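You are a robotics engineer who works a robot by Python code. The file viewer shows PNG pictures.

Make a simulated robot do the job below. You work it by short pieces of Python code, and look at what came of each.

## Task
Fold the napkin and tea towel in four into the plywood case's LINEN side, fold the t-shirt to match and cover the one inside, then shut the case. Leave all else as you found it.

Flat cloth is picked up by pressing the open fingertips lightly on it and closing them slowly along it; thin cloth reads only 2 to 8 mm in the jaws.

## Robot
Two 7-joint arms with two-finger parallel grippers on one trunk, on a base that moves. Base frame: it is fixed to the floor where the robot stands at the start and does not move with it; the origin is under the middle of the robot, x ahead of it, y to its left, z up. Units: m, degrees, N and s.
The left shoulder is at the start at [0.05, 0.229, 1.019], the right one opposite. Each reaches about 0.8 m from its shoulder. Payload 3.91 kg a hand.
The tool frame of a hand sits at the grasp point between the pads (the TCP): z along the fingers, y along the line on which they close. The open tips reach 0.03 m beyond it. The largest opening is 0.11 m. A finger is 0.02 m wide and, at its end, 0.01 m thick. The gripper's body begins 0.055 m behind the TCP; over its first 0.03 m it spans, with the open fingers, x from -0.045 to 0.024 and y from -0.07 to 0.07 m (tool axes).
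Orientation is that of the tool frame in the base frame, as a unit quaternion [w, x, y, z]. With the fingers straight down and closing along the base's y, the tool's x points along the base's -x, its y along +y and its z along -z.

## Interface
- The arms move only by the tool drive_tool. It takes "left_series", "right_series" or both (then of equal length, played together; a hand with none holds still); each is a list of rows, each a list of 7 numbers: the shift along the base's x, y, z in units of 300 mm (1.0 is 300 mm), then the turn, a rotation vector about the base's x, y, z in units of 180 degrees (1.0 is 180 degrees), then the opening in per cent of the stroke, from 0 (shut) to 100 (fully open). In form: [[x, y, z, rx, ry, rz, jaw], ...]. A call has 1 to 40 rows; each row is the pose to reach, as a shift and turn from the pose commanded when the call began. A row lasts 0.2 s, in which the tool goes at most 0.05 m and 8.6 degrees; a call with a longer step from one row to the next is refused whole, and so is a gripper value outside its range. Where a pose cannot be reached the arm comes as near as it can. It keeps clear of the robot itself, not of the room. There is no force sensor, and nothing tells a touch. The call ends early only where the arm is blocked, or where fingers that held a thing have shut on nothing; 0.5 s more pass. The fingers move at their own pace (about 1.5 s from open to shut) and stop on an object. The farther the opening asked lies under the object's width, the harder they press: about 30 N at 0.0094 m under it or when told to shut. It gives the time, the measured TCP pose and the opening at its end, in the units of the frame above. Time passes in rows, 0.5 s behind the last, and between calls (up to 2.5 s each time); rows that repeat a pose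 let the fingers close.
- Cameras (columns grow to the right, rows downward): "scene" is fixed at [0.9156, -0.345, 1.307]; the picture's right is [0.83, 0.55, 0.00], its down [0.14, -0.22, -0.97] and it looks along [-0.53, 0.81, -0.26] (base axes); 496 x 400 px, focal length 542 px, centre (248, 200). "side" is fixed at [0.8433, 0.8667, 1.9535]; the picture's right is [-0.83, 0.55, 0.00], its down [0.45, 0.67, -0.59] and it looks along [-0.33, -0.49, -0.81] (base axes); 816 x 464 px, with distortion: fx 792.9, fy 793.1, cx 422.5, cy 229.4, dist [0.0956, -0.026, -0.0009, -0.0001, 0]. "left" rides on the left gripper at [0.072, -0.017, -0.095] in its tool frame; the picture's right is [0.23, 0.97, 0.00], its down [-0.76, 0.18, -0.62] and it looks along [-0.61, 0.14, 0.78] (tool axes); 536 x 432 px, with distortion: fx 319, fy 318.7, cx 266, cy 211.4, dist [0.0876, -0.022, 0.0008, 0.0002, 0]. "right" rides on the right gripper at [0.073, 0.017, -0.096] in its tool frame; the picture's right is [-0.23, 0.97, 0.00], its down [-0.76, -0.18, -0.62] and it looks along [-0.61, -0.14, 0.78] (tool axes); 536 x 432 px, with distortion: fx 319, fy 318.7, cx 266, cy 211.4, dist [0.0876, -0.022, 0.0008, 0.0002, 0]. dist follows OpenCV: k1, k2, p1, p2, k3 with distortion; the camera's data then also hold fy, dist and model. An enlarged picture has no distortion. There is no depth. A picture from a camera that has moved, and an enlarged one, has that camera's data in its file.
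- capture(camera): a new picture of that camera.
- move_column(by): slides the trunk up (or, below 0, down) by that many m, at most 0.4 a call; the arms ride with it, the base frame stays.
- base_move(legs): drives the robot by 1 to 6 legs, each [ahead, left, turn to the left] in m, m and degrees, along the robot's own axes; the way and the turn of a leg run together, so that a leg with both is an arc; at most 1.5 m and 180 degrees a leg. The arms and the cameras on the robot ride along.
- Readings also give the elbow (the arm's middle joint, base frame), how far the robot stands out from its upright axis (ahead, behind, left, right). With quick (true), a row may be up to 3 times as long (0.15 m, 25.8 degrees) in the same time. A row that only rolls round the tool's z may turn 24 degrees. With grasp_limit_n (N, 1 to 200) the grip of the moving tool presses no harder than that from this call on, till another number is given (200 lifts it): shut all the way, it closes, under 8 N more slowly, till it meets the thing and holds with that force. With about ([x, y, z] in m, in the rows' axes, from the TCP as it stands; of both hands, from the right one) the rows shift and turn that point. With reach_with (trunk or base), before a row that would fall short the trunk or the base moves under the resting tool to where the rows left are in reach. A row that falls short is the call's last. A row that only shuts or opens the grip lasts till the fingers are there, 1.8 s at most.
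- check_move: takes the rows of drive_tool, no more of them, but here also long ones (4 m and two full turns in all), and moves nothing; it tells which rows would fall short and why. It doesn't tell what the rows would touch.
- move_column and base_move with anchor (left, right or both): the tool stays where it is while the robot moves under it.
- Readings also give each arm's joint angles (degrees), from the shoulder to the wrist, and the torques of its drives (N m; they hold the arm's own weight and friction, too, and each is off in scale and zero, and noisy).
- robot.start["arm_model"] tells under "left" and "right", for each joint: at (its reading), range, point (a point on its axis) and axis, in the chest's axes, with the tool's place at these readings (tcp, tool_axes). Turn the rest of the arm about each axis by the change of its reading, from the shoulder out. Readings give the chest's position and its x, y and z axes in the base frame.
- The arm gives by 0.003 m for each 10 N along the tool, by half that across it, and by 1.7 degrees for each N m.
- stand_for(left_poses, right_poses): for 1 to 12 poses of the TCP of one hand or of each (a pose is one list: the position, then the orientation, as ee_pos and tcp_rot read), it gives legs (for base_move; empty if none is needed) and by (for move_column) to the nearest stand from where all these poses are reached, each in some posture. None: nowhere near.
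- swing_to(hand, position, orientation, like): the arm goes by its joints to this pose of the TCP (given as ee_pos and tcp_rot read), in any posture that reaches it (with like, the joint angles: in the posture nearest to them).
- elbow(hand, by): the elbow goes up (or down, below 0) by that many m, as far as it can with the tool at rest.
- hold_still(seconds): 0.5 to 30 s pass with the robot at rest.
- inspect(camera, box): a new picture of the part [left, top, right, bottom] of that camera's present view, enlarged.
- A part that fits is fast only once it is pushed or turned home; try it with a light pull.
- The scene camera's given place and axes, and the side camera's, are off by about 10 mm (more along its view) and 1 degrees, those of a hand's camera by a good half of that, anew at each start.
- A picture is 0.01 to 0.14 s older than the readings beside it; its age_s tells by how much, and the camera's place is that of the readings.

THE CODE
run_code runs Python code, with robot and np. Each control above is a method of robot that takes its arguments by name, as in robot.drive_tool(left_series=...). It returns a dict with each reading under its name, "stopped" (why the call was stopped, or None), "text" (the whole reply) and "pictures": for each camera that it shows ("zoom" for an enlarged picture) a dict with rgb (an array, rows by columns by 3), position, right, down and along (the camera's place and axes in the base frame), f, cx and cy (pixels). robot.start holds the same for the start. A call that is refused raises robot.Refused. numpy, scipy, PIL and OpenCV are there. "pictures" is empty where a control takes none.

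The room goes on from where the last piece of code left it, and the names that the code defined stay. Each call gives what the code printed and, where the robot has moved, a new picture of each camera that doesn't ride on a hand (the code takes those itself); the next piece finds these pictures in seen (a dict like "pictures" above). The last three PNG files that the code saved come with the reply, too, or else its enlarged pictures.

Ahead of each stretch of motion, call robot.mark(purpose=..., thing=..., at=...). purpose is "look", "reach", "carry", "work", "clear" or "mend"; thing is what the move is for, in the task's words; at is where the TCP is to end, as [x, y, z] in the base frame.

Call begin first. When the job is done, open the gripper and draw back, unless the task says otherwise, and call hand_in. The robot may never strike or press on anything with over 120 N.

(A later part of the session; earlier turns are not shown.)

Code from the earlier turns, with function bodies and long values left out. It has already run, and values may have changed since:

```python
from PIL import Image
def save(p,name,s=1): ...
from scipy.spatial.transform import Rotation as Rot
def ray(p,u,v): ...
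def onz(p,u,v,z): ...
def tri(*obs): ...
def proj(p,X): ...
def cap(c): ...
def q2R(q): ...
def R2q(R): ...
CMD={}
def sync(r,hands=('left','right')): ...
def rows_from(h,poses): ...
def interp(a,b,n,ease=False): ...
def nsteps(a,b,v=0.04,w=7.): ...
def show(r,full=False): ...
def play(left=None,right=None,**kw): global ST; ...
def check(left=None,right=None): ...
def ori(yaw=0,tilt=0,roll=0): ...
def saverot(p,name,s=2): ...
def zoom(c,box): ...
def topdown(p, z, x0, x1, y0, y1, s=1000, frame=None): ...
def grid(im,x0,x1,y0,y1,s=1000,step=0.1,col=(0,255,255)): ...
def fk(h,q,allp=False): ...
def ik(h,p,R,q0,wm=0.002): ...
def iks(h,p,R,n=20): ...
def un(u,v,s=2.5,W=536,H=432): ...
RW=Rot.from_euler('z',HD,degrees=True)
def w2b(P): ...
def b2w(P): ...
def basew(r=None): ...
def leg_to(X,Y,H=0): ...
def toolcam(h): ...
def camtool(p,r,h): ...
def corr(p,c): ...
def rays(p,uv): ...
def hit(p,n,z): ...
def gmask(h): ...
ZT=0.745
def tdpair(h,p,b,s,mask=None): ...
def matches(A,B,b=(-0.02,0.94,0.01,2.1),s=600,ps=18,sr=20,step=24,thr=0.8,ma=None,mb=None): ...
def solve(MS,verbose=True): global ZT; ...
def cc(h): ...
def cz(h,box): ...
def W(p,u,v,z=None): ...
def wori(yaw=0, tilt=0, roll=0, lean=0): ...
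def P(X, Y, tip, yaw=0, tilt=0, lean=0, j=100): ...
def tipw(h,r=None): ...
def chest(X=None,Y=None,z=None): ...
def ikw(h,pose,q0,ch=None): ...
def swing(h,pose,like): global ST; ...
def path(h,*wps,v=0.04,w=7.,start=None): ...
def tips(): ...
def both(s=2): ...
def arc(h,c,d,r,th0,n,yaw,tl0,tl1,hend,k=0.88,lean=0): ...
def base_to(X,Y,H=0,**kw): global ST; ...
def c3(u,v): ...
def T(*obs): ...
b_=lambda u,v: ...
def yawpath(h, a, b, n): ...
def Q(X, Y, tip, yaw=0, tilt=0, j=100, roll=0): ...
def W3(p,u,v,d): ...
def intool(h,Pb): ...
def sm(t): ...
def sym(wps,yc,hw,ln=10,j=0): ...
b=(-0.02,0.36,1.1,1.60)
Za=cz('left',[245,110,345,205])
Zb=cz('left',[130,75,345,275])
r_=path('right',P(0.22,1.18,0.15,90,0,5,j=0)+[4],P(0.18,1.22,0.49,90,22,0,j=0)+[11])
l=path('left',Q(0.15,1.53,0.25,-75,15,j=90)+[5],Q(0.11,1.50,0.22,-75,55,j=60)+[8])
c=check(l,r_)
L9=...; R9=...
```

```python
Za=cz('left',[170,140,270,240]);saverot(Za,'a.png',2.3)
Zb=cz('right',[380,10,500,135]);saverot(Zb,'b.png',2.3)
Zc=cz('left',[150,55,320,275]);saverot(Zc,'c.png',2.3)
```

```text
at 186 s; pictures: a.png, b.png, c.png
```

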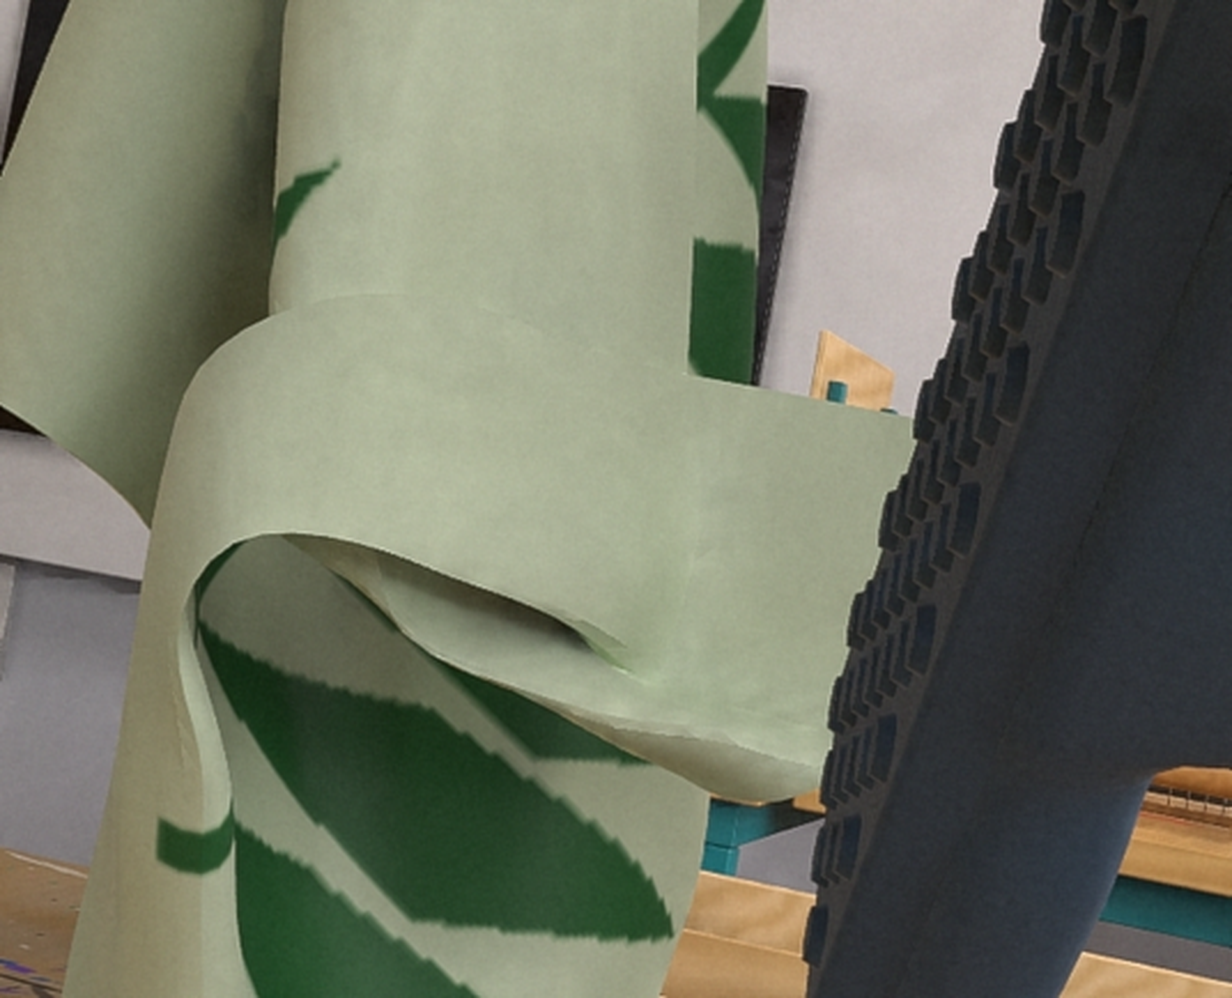

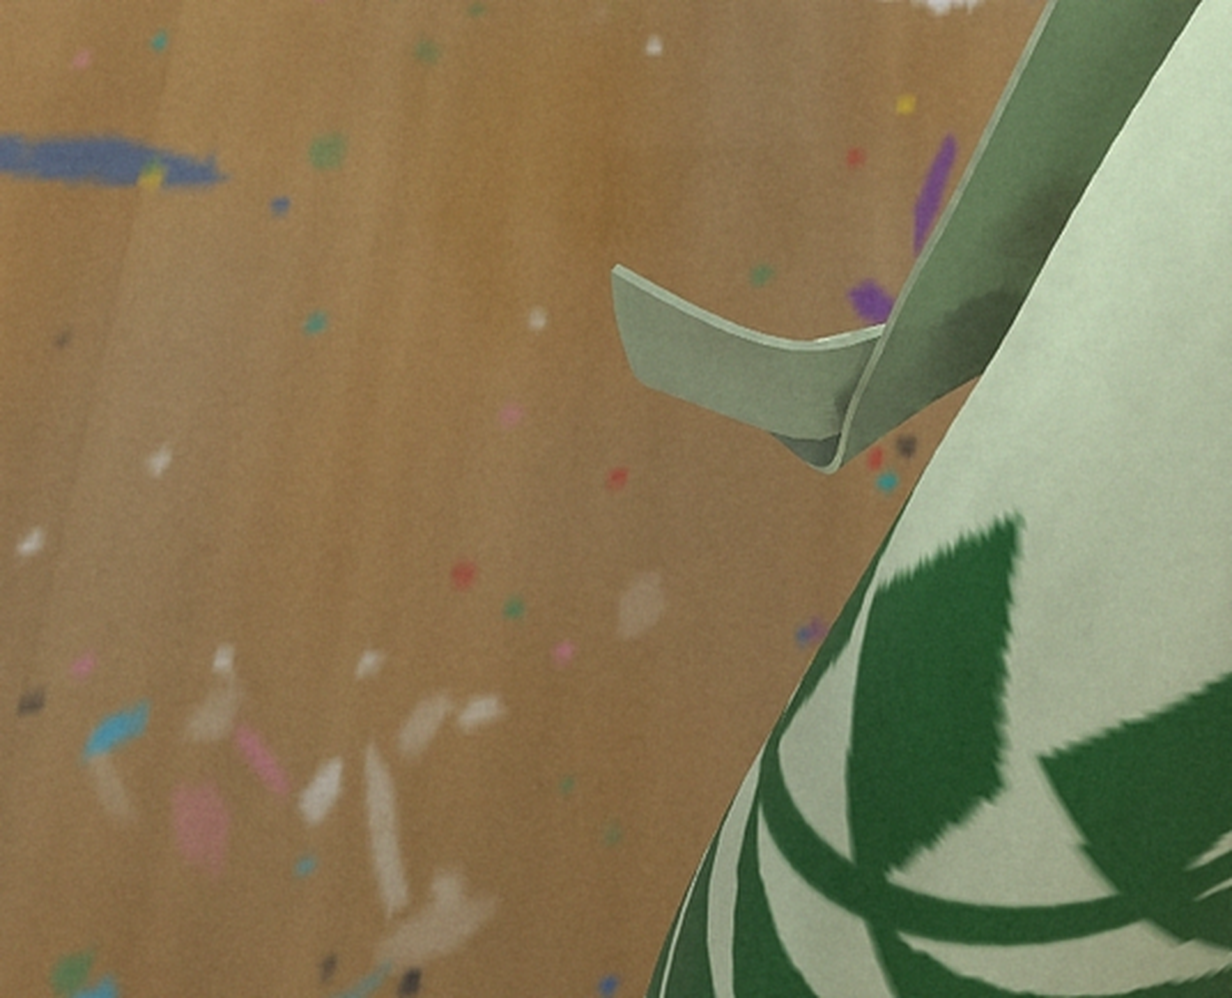

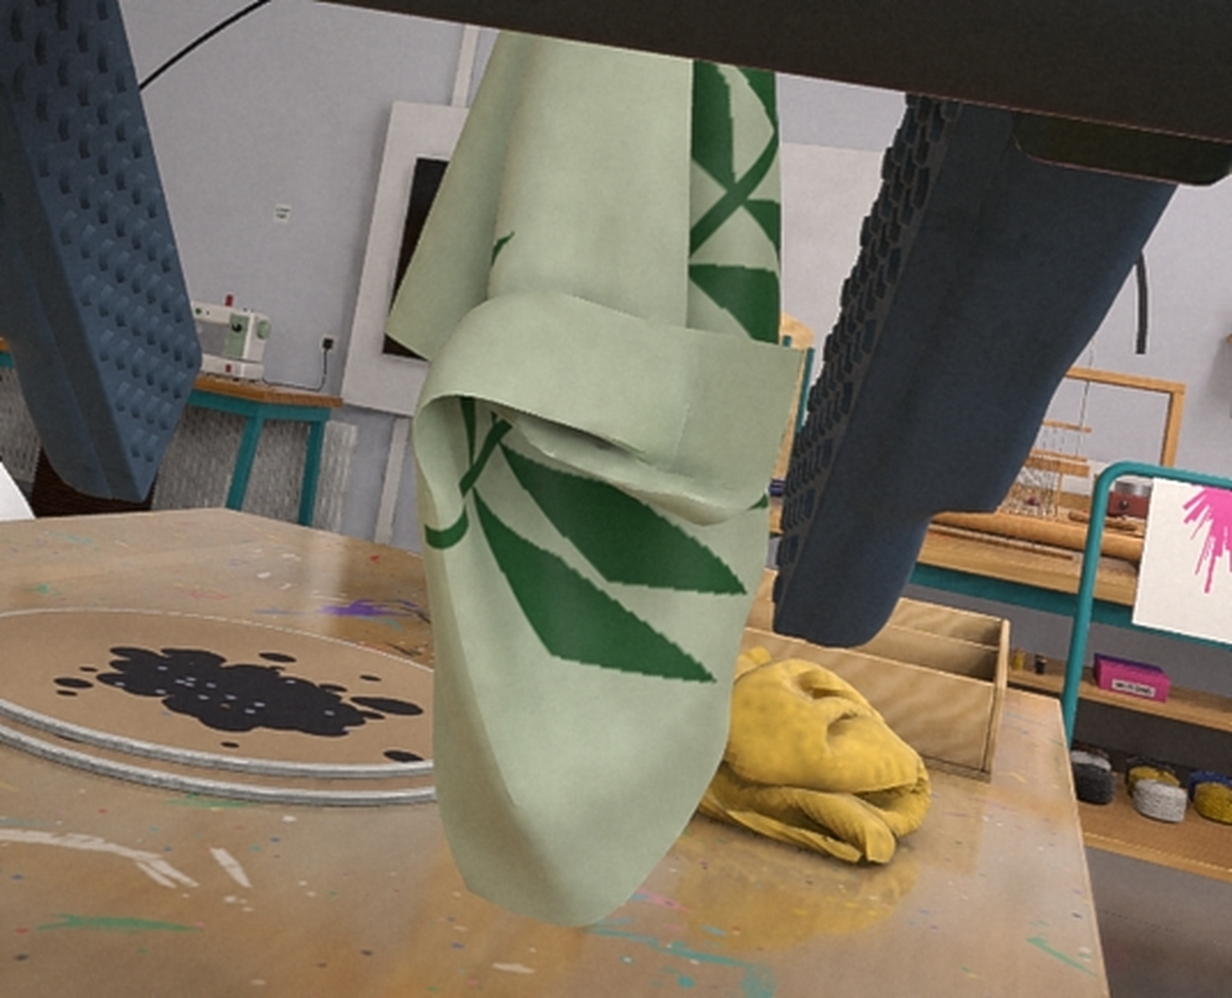

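```python
Rq=lambda Y,h:P(0.18,Y,h,90,22,0,j=0)
r_=[Rq(1.27,0.53),Rq(1.27,0.53),Rq(1.17,0.44),Rq(1.27,0.53),Rq(1.17,0.44),Rq(1.27,0.53),Rq(1.17,0.44),Rq(1.20,0.48),Rq(1.22,0.49),Rq(1.22,0.49)]
c=check(None,r_)
if 'every row' in c['text']:
    robot.mark(purpose='mend',thing='tea towel',at=r_[-1][0].tolist())
    r=play(None,r_,quick=True);tips()
    r=robot.hold_still(seconds=2);ST=r
    L9,R9=both()
```

```text
every row is in reach
t 191.7 stopped None base [1.5408, 1.4276, -75.3] chest z 1.1999
  left [1.8653, 1.0894, 0.9885] err [ 0.0007 -0.0001  0.0001] rerr 0.0 w 0.0656 q [85.0, 79.4, -104.4, 114.7, 135.2, -38.1, -71.6]
  right [1.5893, 0.9472, 1.2688] err [ 0.0007  0.0002 -0.0002] rerr 0.3 w 0.002 q [119.3, 25.2, -82.6, 91.2, 96.9, -99.9, -23.6]
tips L [0.1103 1.5006 0.2201] R [0.1801 1.2209 0.4899] torq [7.2, 0.26, 4.68, 0.46, 0.41, 0.19, -0.01] [8.76, -0.41, 8.23, -2.94, -0.39, 0.23, 0.07]
at 194 s; pictures: scene, side, a.png, b.png
```

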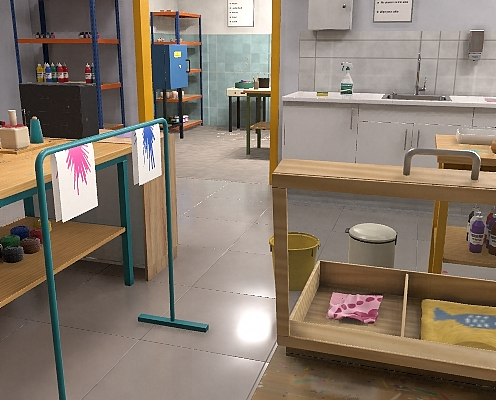

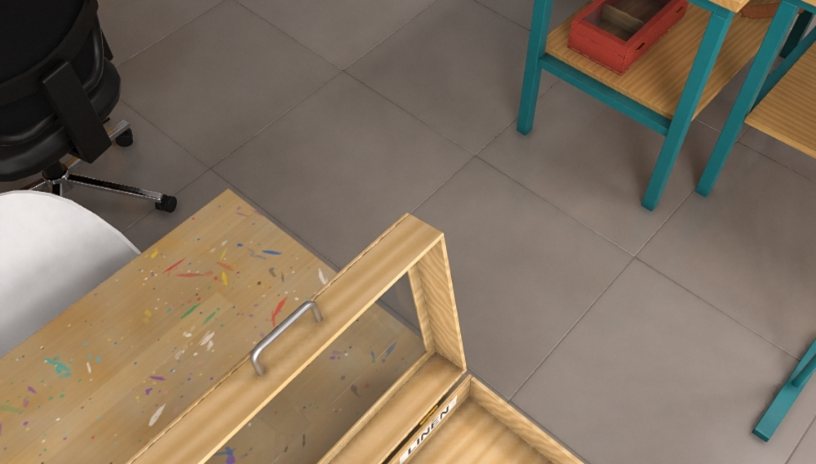

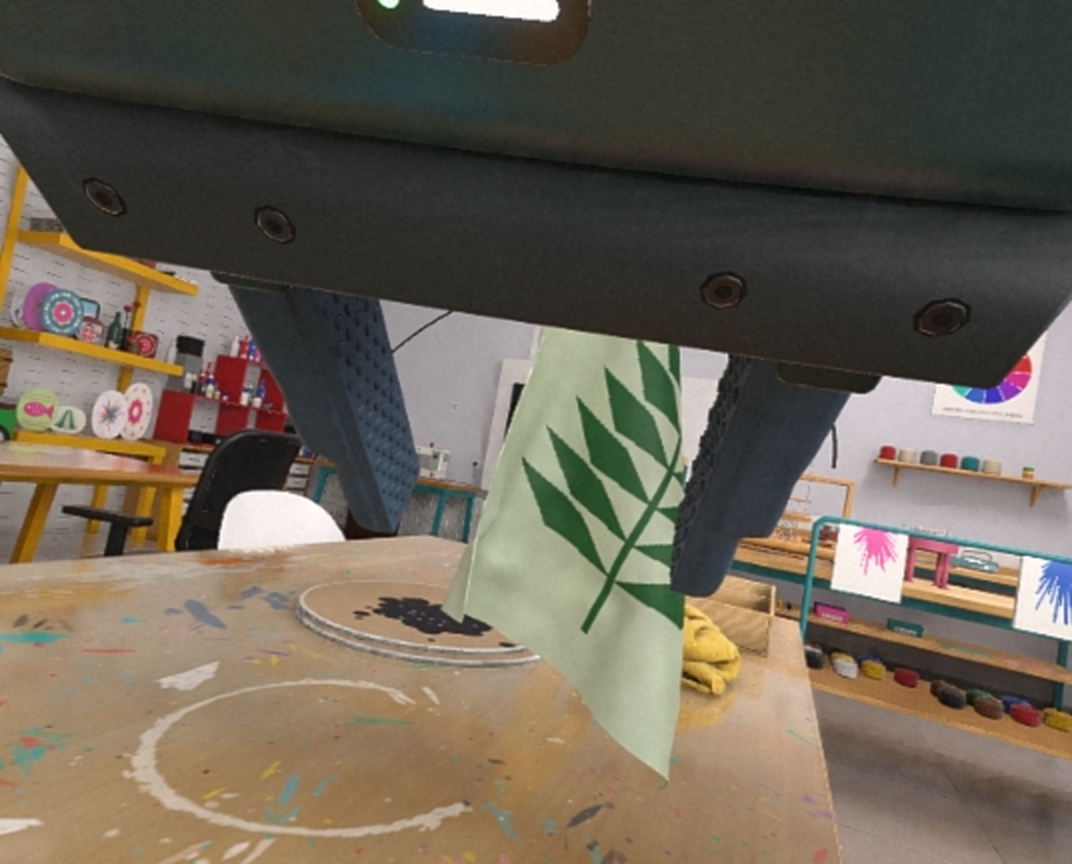

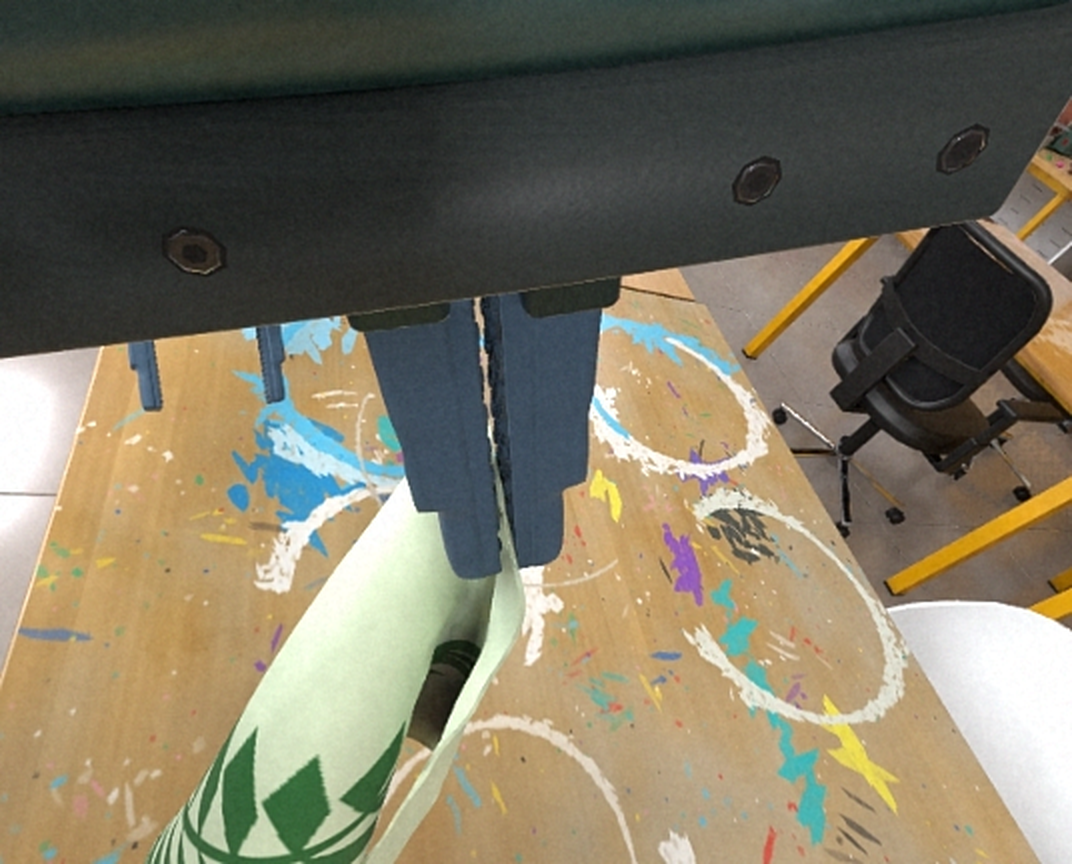

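```python
ZC1=cz('left',[270,95,350,185]);saverot(ZC1,'a.png',2)
for d in (0.34,0.38,0.42,0.46): print(d,W3(L9,*un(463,621,2),d),W3(L9,*un(443,610,2),d),W3(L9,*un(668,783,2),d),W3(L9,*un(585,632,2),d))
```

```text
0.34 [0.1999 1.3519 0.1517] [0.2099 1.3562 0.1553] [0.0912 1.334  0.1046] [0.1431 1.3278 0.1572]
0.38 [0.2175 1.3173 0.142 ] [0.2288 1.3222 0.146 ] [0.0961 1.2973 0.0894] [0.154  1.2904 0.1482]
0.42 [0.2352 1.2827 0.1323] [0.2476 1.2881 0.1368] [0.1009 1.2606 0.0742] [0.165  1.253  0.1392]
0.46 [0.2528 1.2481 0.1227] [0.2664 1.254  0.1276] [0.1058 1.2239 0.059 ] [0.1759 1.2156 0.1302]
at 196 s; pictures: a.png
```

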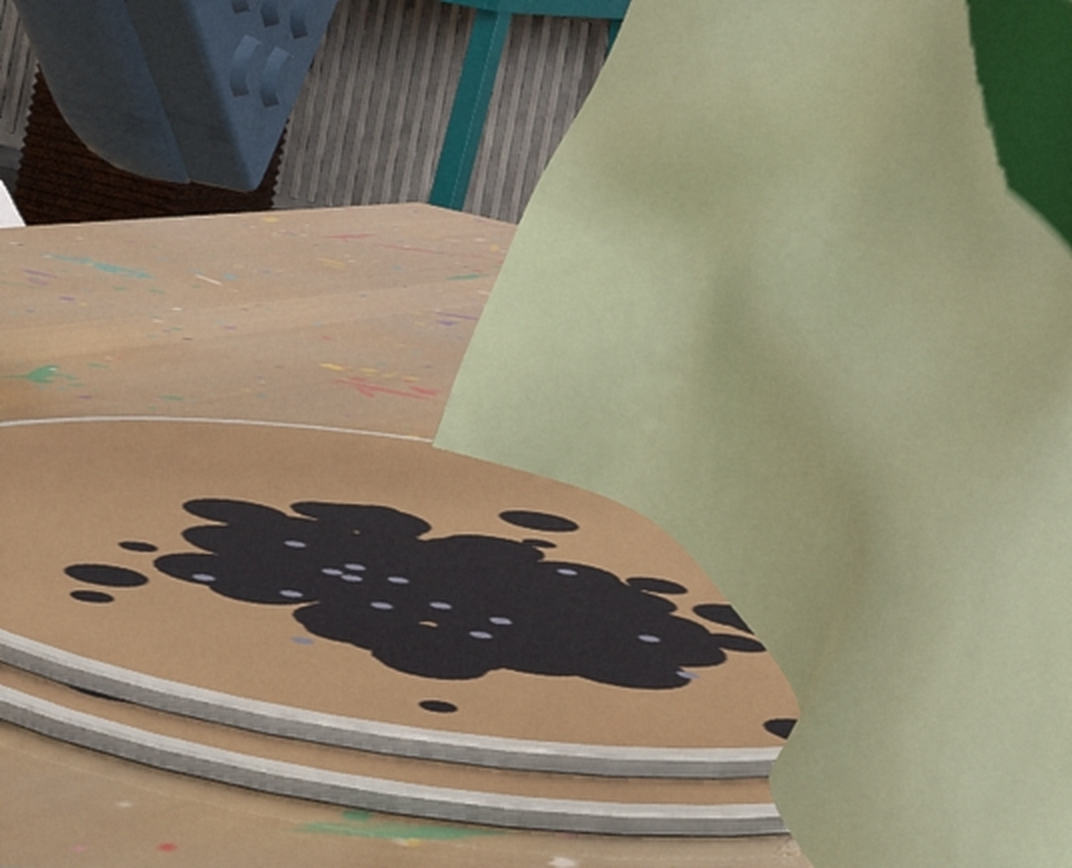

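```python
def rotz(pose,deg,dX=0,dY=0,dh=0,j=None):
    tip=pose[0]+pose[1].apply([0,0,0.03])+RW.apply([dX,dY,dh]);R=Rot.from_euler('z',deg,degrees=True)*pose[1]
    return [tip-R.apply([0,0,0.03]),R,pose[2] if j is None else j]
n=18
r_=[rotz(CMD['right'],105*sm(i/n),-0.03*sm(i/n),-0.02*sm(i/n),0.04*sm(i/n)) for i in range(1,n+1)]
c=check(None,r_)
if 'every row' in c['text']:
    robot.mark(purpose='work',thing='tea towel',at=r_[-1][0].tolist())
    r=play(None,r_);tips()
    r=robot.hold_still(seconds=2);ST=r
    L9,R9=both()
```

```text
every row is in reach
Traceback (most recent call last):
  File "code74", line 10, in <module>
    r=play(None,r_);tips()
  File "code5", line 37, in play
    r=robot.drive_tool(**a,**kw); ST=r
Refused: row 9 steps farther than a row can; nothing moved
at 197 s; pictures: scene, side
```

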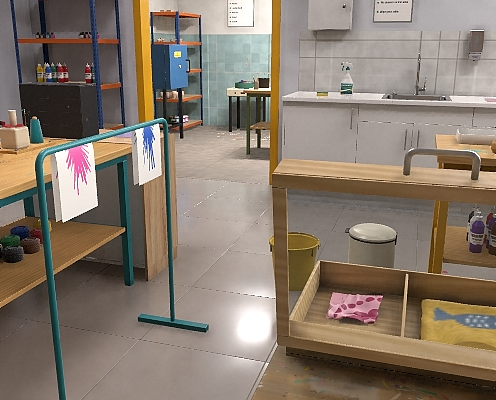

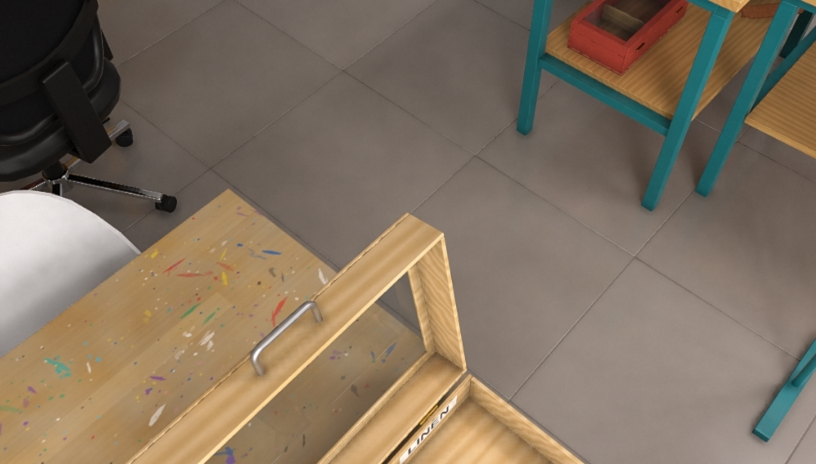

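```python
n=21
r_=[rotz(CMD['right'],105*sm(i/n),-0.03*sm(i/n),-0.02*sm(i/n),0.04*sm(i/n)) for i in range(1,n+1)]
robot.mark(purpose='work',thing='tea towel',at=r_[-1][0].tolist())
r=play(None,r_);tips()
L9,R9=both()
```

```text
t 202.0 stopped None base [1.5408, 1.4276, -75.3] chest z 1.2003
  left [1.8648, 1.0893, 0.9885] err [ 0.0002 -0.0002  0.0001] rerr 0.0 w 0.0656 q [85.0, 79.3, -104.4, 114.7, 135.3, -38.0, -71.7]
  right [1.556, 0.9544, 1.3092] err [0.0014 0.0002 0.0002] rerr 0.1 w 0.0019 q [113.4, 28.1, -72.1, 72.0, 121.8, -108.9, -136.0]
tips L [0.1102 1.5001 0.2201] R [0.1502 1.2013 0.5302] torq [7.13, 0.59, 4.6, 0.55, 0.4, 0.19, 0.01] [9.34, -0.28, 7.64, -1.27, 0.22, 0.44, 0.07]
at 202 s; pictures: scene, side, a.png, b.png
```

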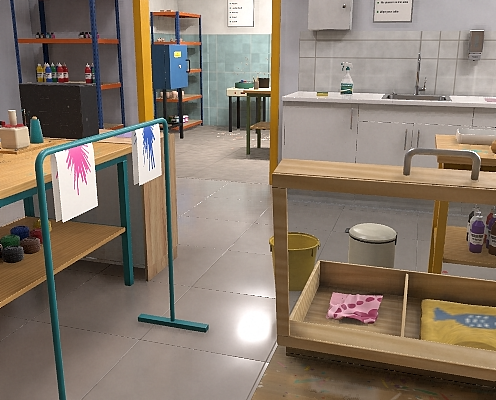

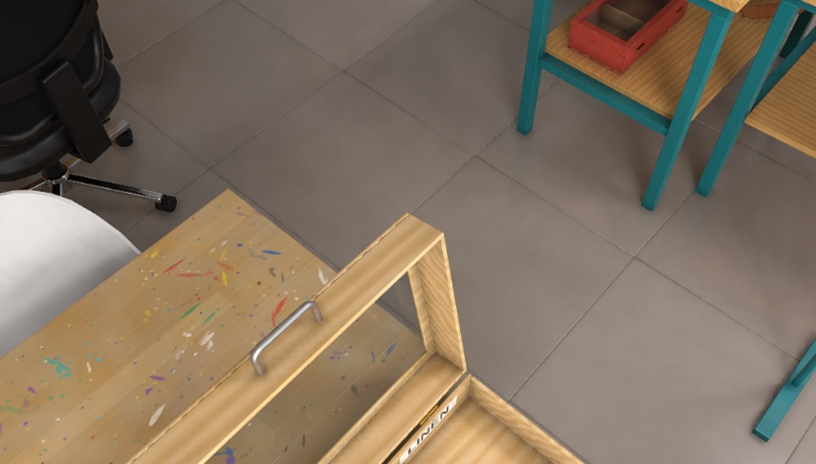

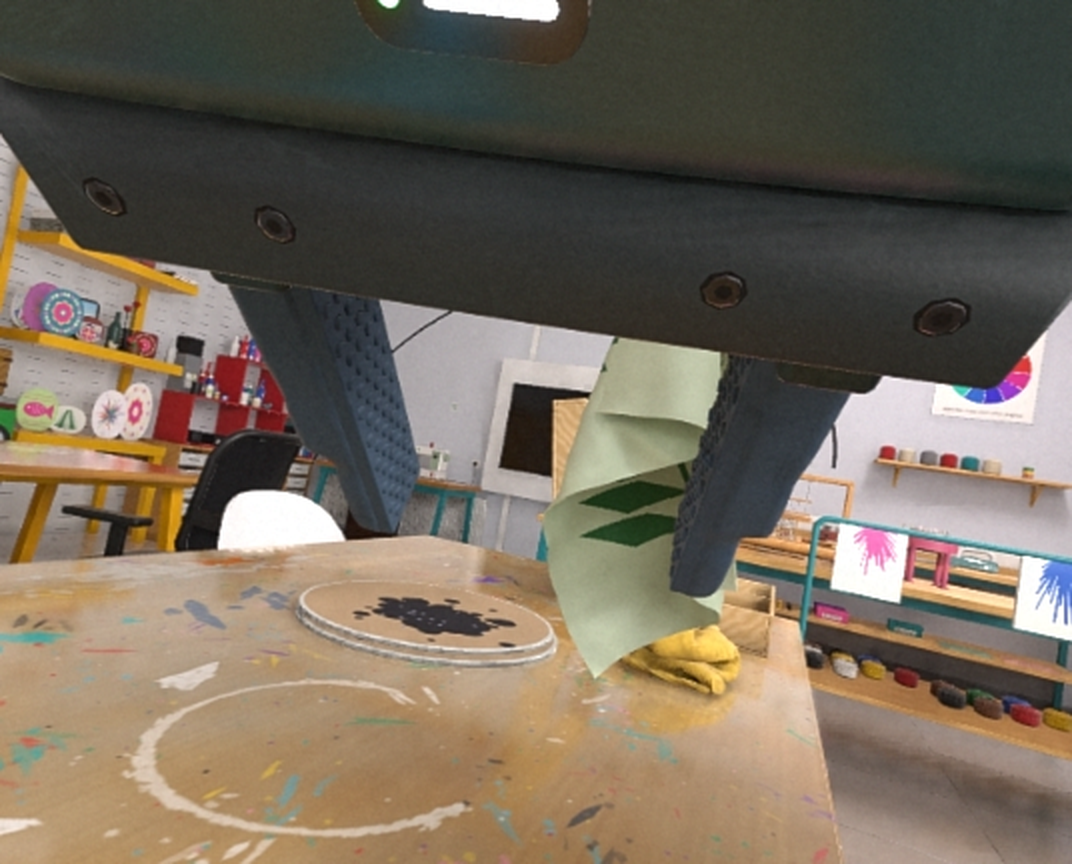

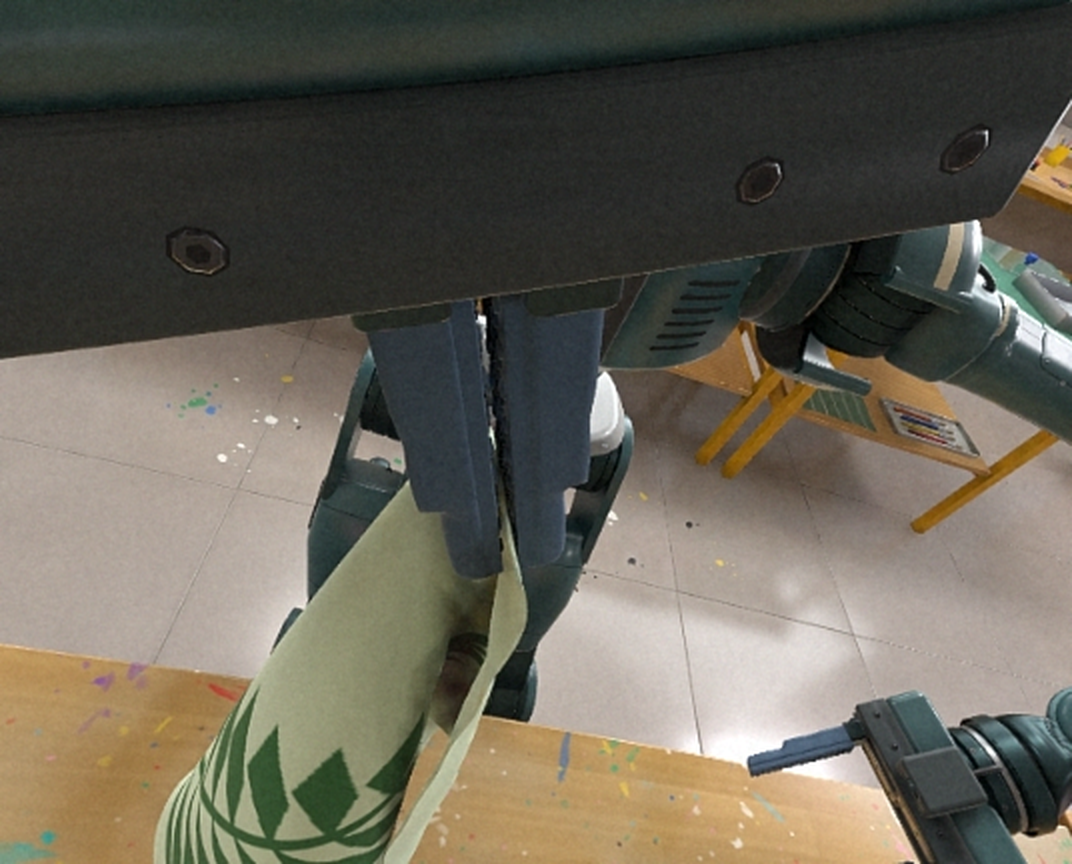

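```python
Za=cz('left',[130,80,290,275])
l=path('left',Q(0.055,1.385,0.19,-78,75,j=50),v=0.025,w=5)
c=check(l)
if 'every row' in c['text']:
    robot.mark(purpose='reach',thing='tea towel',at=l[-1][0].tolist())
    r=play(l);tips()
    L10=cc('left');saverot(L10,'b.png',2);saverot(Za,'a.png',2)
```

```text
every row is in reach
t 204.0 stopped None base [1.5408, 1.4276, -75.3] chest z 1.2004
  left [1.7441, 1.1137, 0.9484] err [ 0.0004  0.0004 -0.0005] rerr 0.3 w 0.0546 q [48.1, 69.5, -85.1, 120.3, 163.2, -21.1, -111.3]
  right [1.5557, 0.9542, 1.309] err [ 0.0011 -0.      0.    ] rerr 0.2 w 0.0019 q [113.3, 28.2, -72.1, 72.0, 121.7, -108.8, -135.9]
tips L [0.0549 1.3855 0.1895] R [0.1503 1.201  0.53  ] torq [6.57, 4.42, 3.83, 2.93, 0.31, -0.34, -0.02] [9.45, -0.33, 7.67, -1.49, 0.23, 0.41, 0.01]
at 204 s; pictures: scene, side, b.png, a.png
```

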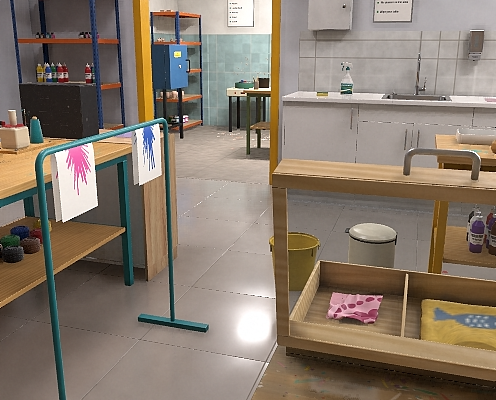

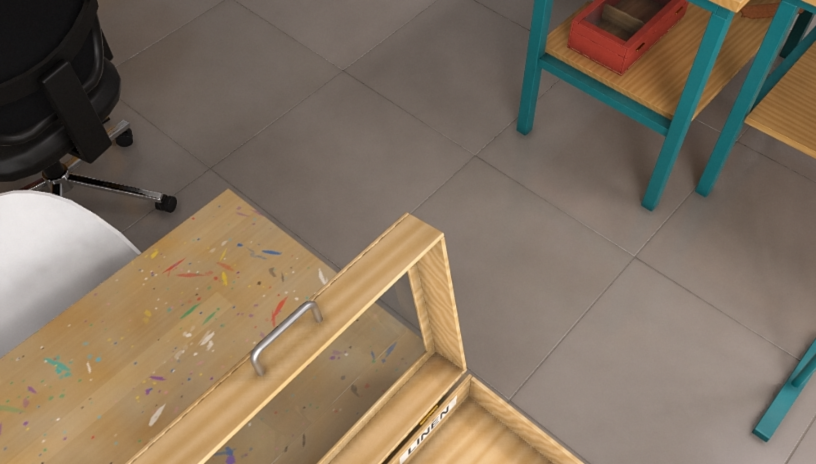

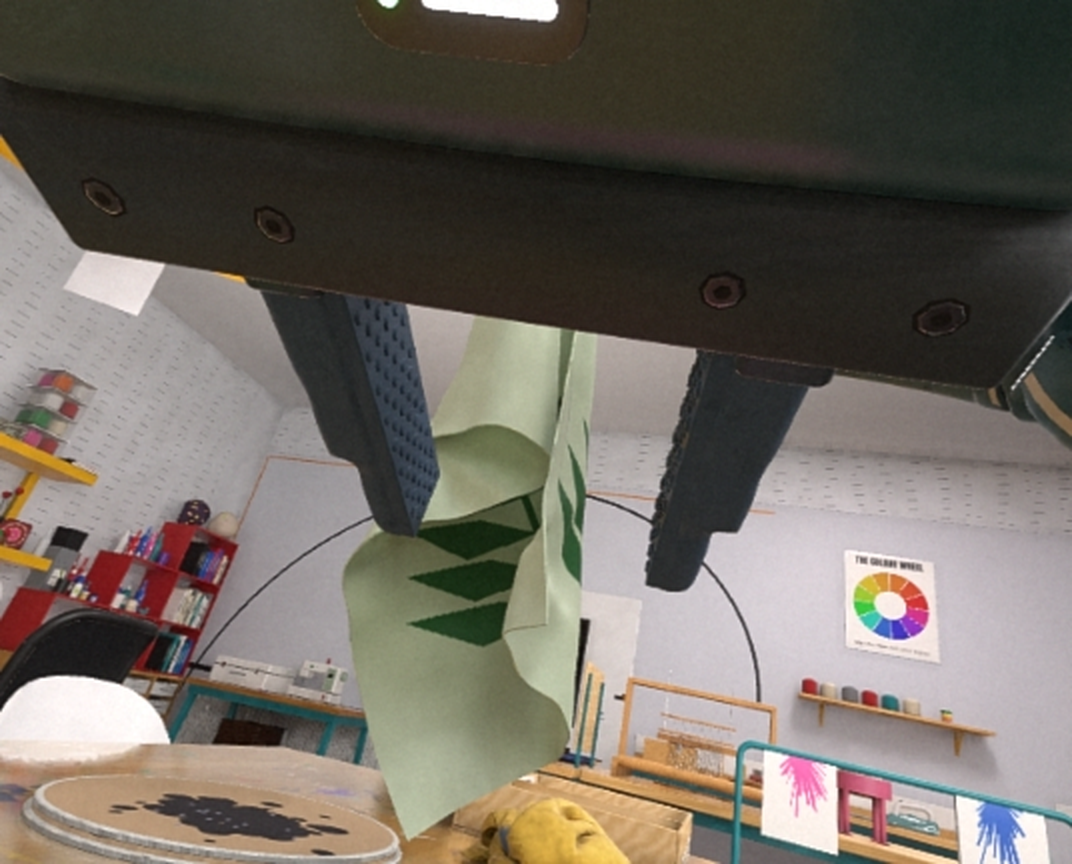

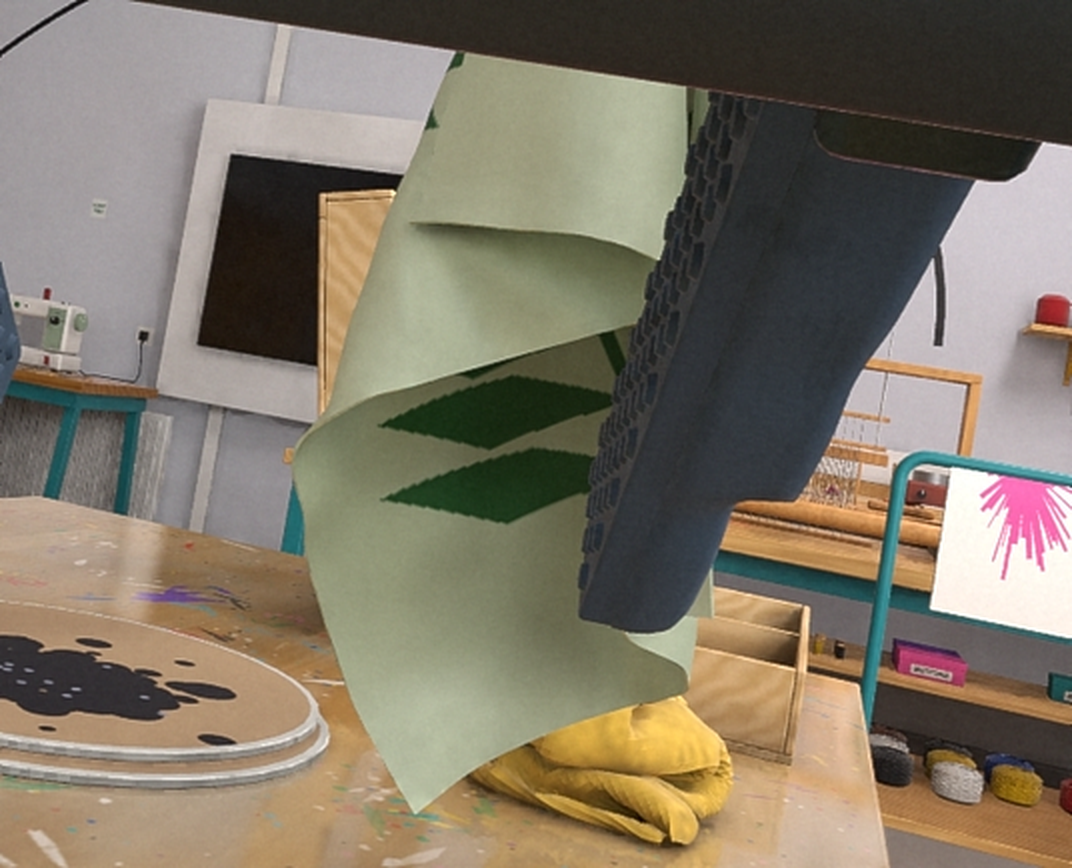

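```python
print('C',T((L10,*un(547,624,2)),(Za,*un(713,616,2))))
print('D',T((L10,*un(408,838,2)),(Za,*un(417,812,2))))
print('leaf',T((L10,*un(409,623,2)),(Za,*un(382,498,2))))
L11=cc('left');saverot(L11,'b.png',2)
ZC2=cz('left',[225,45,315,200]);saverot(ZC2,'a.png',2)
```

```text
C (array([0.0846, 1.2565, 0.1845]), np.float64(0.0009))
D (array([0.1929, 1.0989, 0.0667]), np.float64(0.0001))
leaf (array([0.2181, 1.1301, 0.1846]), np.float64(0.0006))
at 204 s; pictures: b.png, a.png
```

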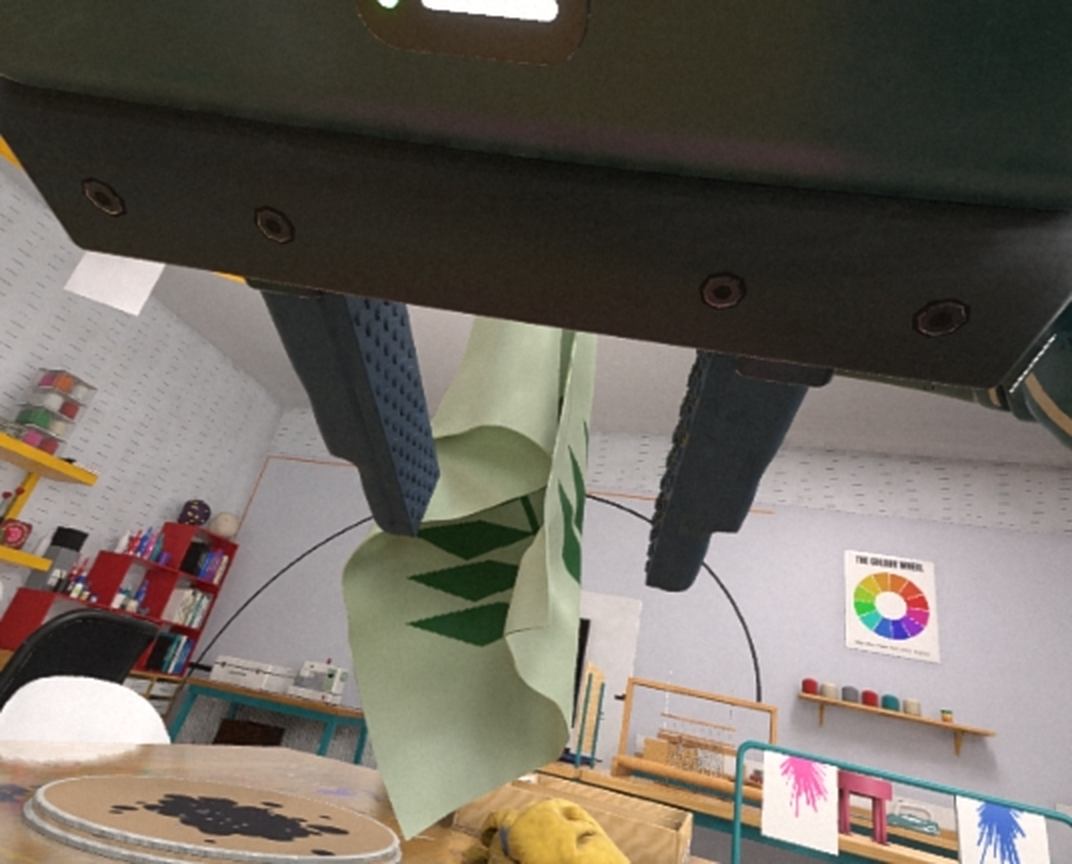

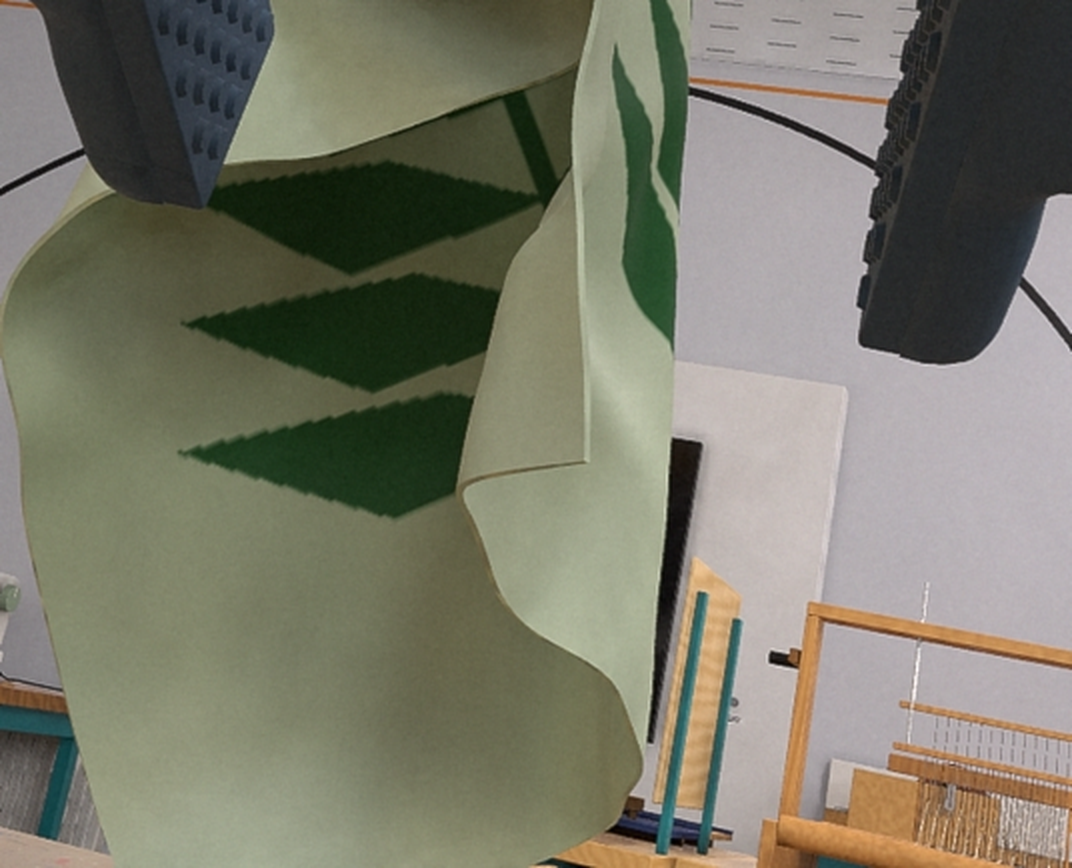

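```python
l=path('left',Q(0.078,1.292,0.196,-70,86,j=40)+[4],Q(0.098,1.236,0.196,-70,88,j=40)+[3])
c=check(l)
if 'every row' in c['text']:
    robot.mark(purpose='reach',thing='tea towel',at=l[-1][0].tolist())
    r=play(l);tips()
    L12=cc('left');saverot(L12,'b.png',2)
```

```text
every row is in reach
t 205.9 stopped None base [1.5408, 1.4276, -75.3] chest z 1.2006
  left [1.6098, 1.0372, 0.9483] err [-0.0002  0.0004  0.0001] rerr 0.2 w 0.0435 q [30.4, 38.2, -68.2, 110.6, 142.5, -5.2, -100.8]
  right [1.5556, 0.9541, 1.309] err [ 0.001  -0.0001  0.    ] rerr 0.2 w 0.0019 q [113.3, 28.2, -72.1, 72.1, 121.7, -108.8, -135.9]
tips L [0.0976 1.236  0.1962] R [0.1504 1.2009 0.53  ] torq [7.31, 1.33, 3.28, 4.81, 0.03, -0.14, -0.01] [9.46, -0.74, 7.64, -1.5, 0.28, 0.44, -0.02]
at 206 s; pictures: scene, side, b.png
```

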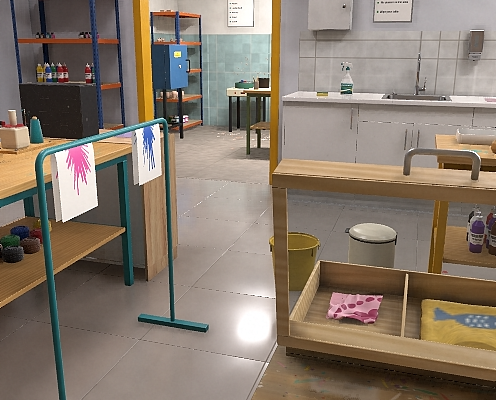

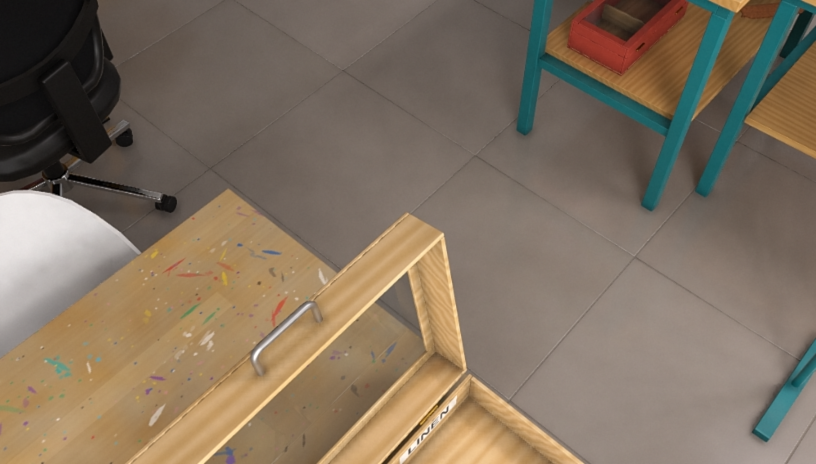

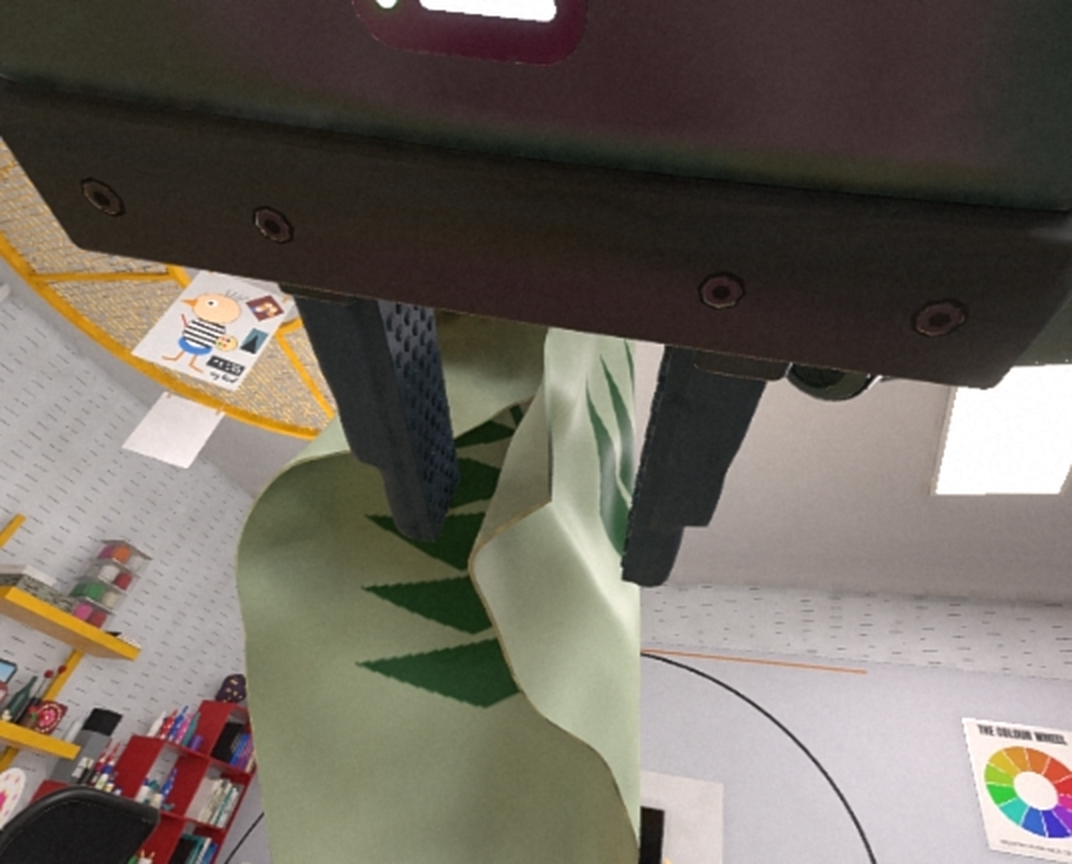

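```python
l=path('left',Q(0.098,1.236,0.196,-70,88,j=0)+[5],Q(0.098,1.236,0.196,-70,88,j=0)+[1])
robot.mark(purpose='reach',thing='tea towel',at=l[-1][0].tolist())
r=play(l);tips()
def TP(p,R,j=0): return [w2b([p[0],p[1],ZT+p[2]])-R.apply([0,0,0.03]),R,j]
def slerp(A,B,t): return Rot.from_rotvec((B*A.inv()).as_rotvec()*t)*A
def spread(pl1,pr1,Rl1,Rr1,n,slack=0.015):
    pl0,pr0=tipw('left'),tipw('right');m0=(pl0+pr0)/2;m1=(np.array(pl1)+pr1)/2
    d0=pl0-pr0;d1=np.array(pl1)-pr1;n0,n1=np.linalg.norm(d0),np.linalg.norm(d1)
    ax=np.cross(d0,d1);ang=np.arctan2(np.linalg.norm(ax),d0@d1);ax/=np.linalg.norm(ax)
    l=[];r=[]
    for i in range(1,n+1):
        t=i/n;d=Rot.from_rotvec(ax*ang*t).apply(d0/n0)*(n0+(n1-n0)*t-slack*np.sin(np.pi*t));m=m0+(m1-m0)*t
        l.append(TP(m+d/2,slerp(CMD['left'][1],Rl1,t)));r.append(TP(m-d/2,slerp(CMD['right'][1],Rr1,t)))
    return l,r
l,r_=spread([0.10,1.472,0.38],[0.10,1.128,0.38],RW*ori(-90,10),RW*ori(90,10),18)
if ST['left_width']>0.0005:
    c=check(l,r_)
    if 'every row' in c['text']:
        robot.mark(purpose='work',thing='tea towel',at=r_[-1][0].tolist())
        r=play(l,r_);tips()
L9,R9=both()
```

```text
t 208.3 stopped None base [1.5408, 1.4276, -75.3] chest z 1.2006
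  left [1.6102, 1.0374, 0.9484] err [0.0002 0.0006 0.0002] rerr 0.2 w 0.002 q [30.4, 38.3, -68.2, 110.6, 142.5, -5.2, -100.8]
  right [1.5557, 0.9542, 1.3091] err [ 0.0011 -0.      0.0001] rerr 0.2 w 0.0019 q [113.3, 28.2, -72.1, 72.1, 121.7, -108.8, -135.9]
tips L [0.0975 1.2364 0.1962] R [0.1503 1.201  0.5301] torq [7.56, 0.59, 3.41, 4.54, 0.02, -0.21, 0.02] [9.63, -0.67, 7.59, -1.36, 0.23, 0.39, 0.02]
every row is in reach
t 212.4 stopped None base [1.5408, 1.4276, -75.3] chest z 1.2004
  left [1.8192, 1.0811, 1.1609] err [0.0004 0.0003 0.0002] rerr 0.2 w 0.002 q [136.6, 46.6, -120.3, 109.8, 126.5, -78.2, -36.6]
  right [1.4774, 0.9878, 1.161] err [ 0.0007 -0.0001  0.0003] rerr 0.2 w 0.0019 q [114.2, 50.2, -92.2, 108.8, 115.1, -91.8, -29.7]
tips L [0.0999 1.4725 0.3802] R [0.1003 1.1285 0.3803] torq [8.83, -3.15, 3.84, -3.22, -0.08, 0.14, 0.05] [7.68, -2.35, 8.67, -2.85, 0.18, 0.13, 0.05]
at 212 s; pictures: scene, side, a.png, b.png
```

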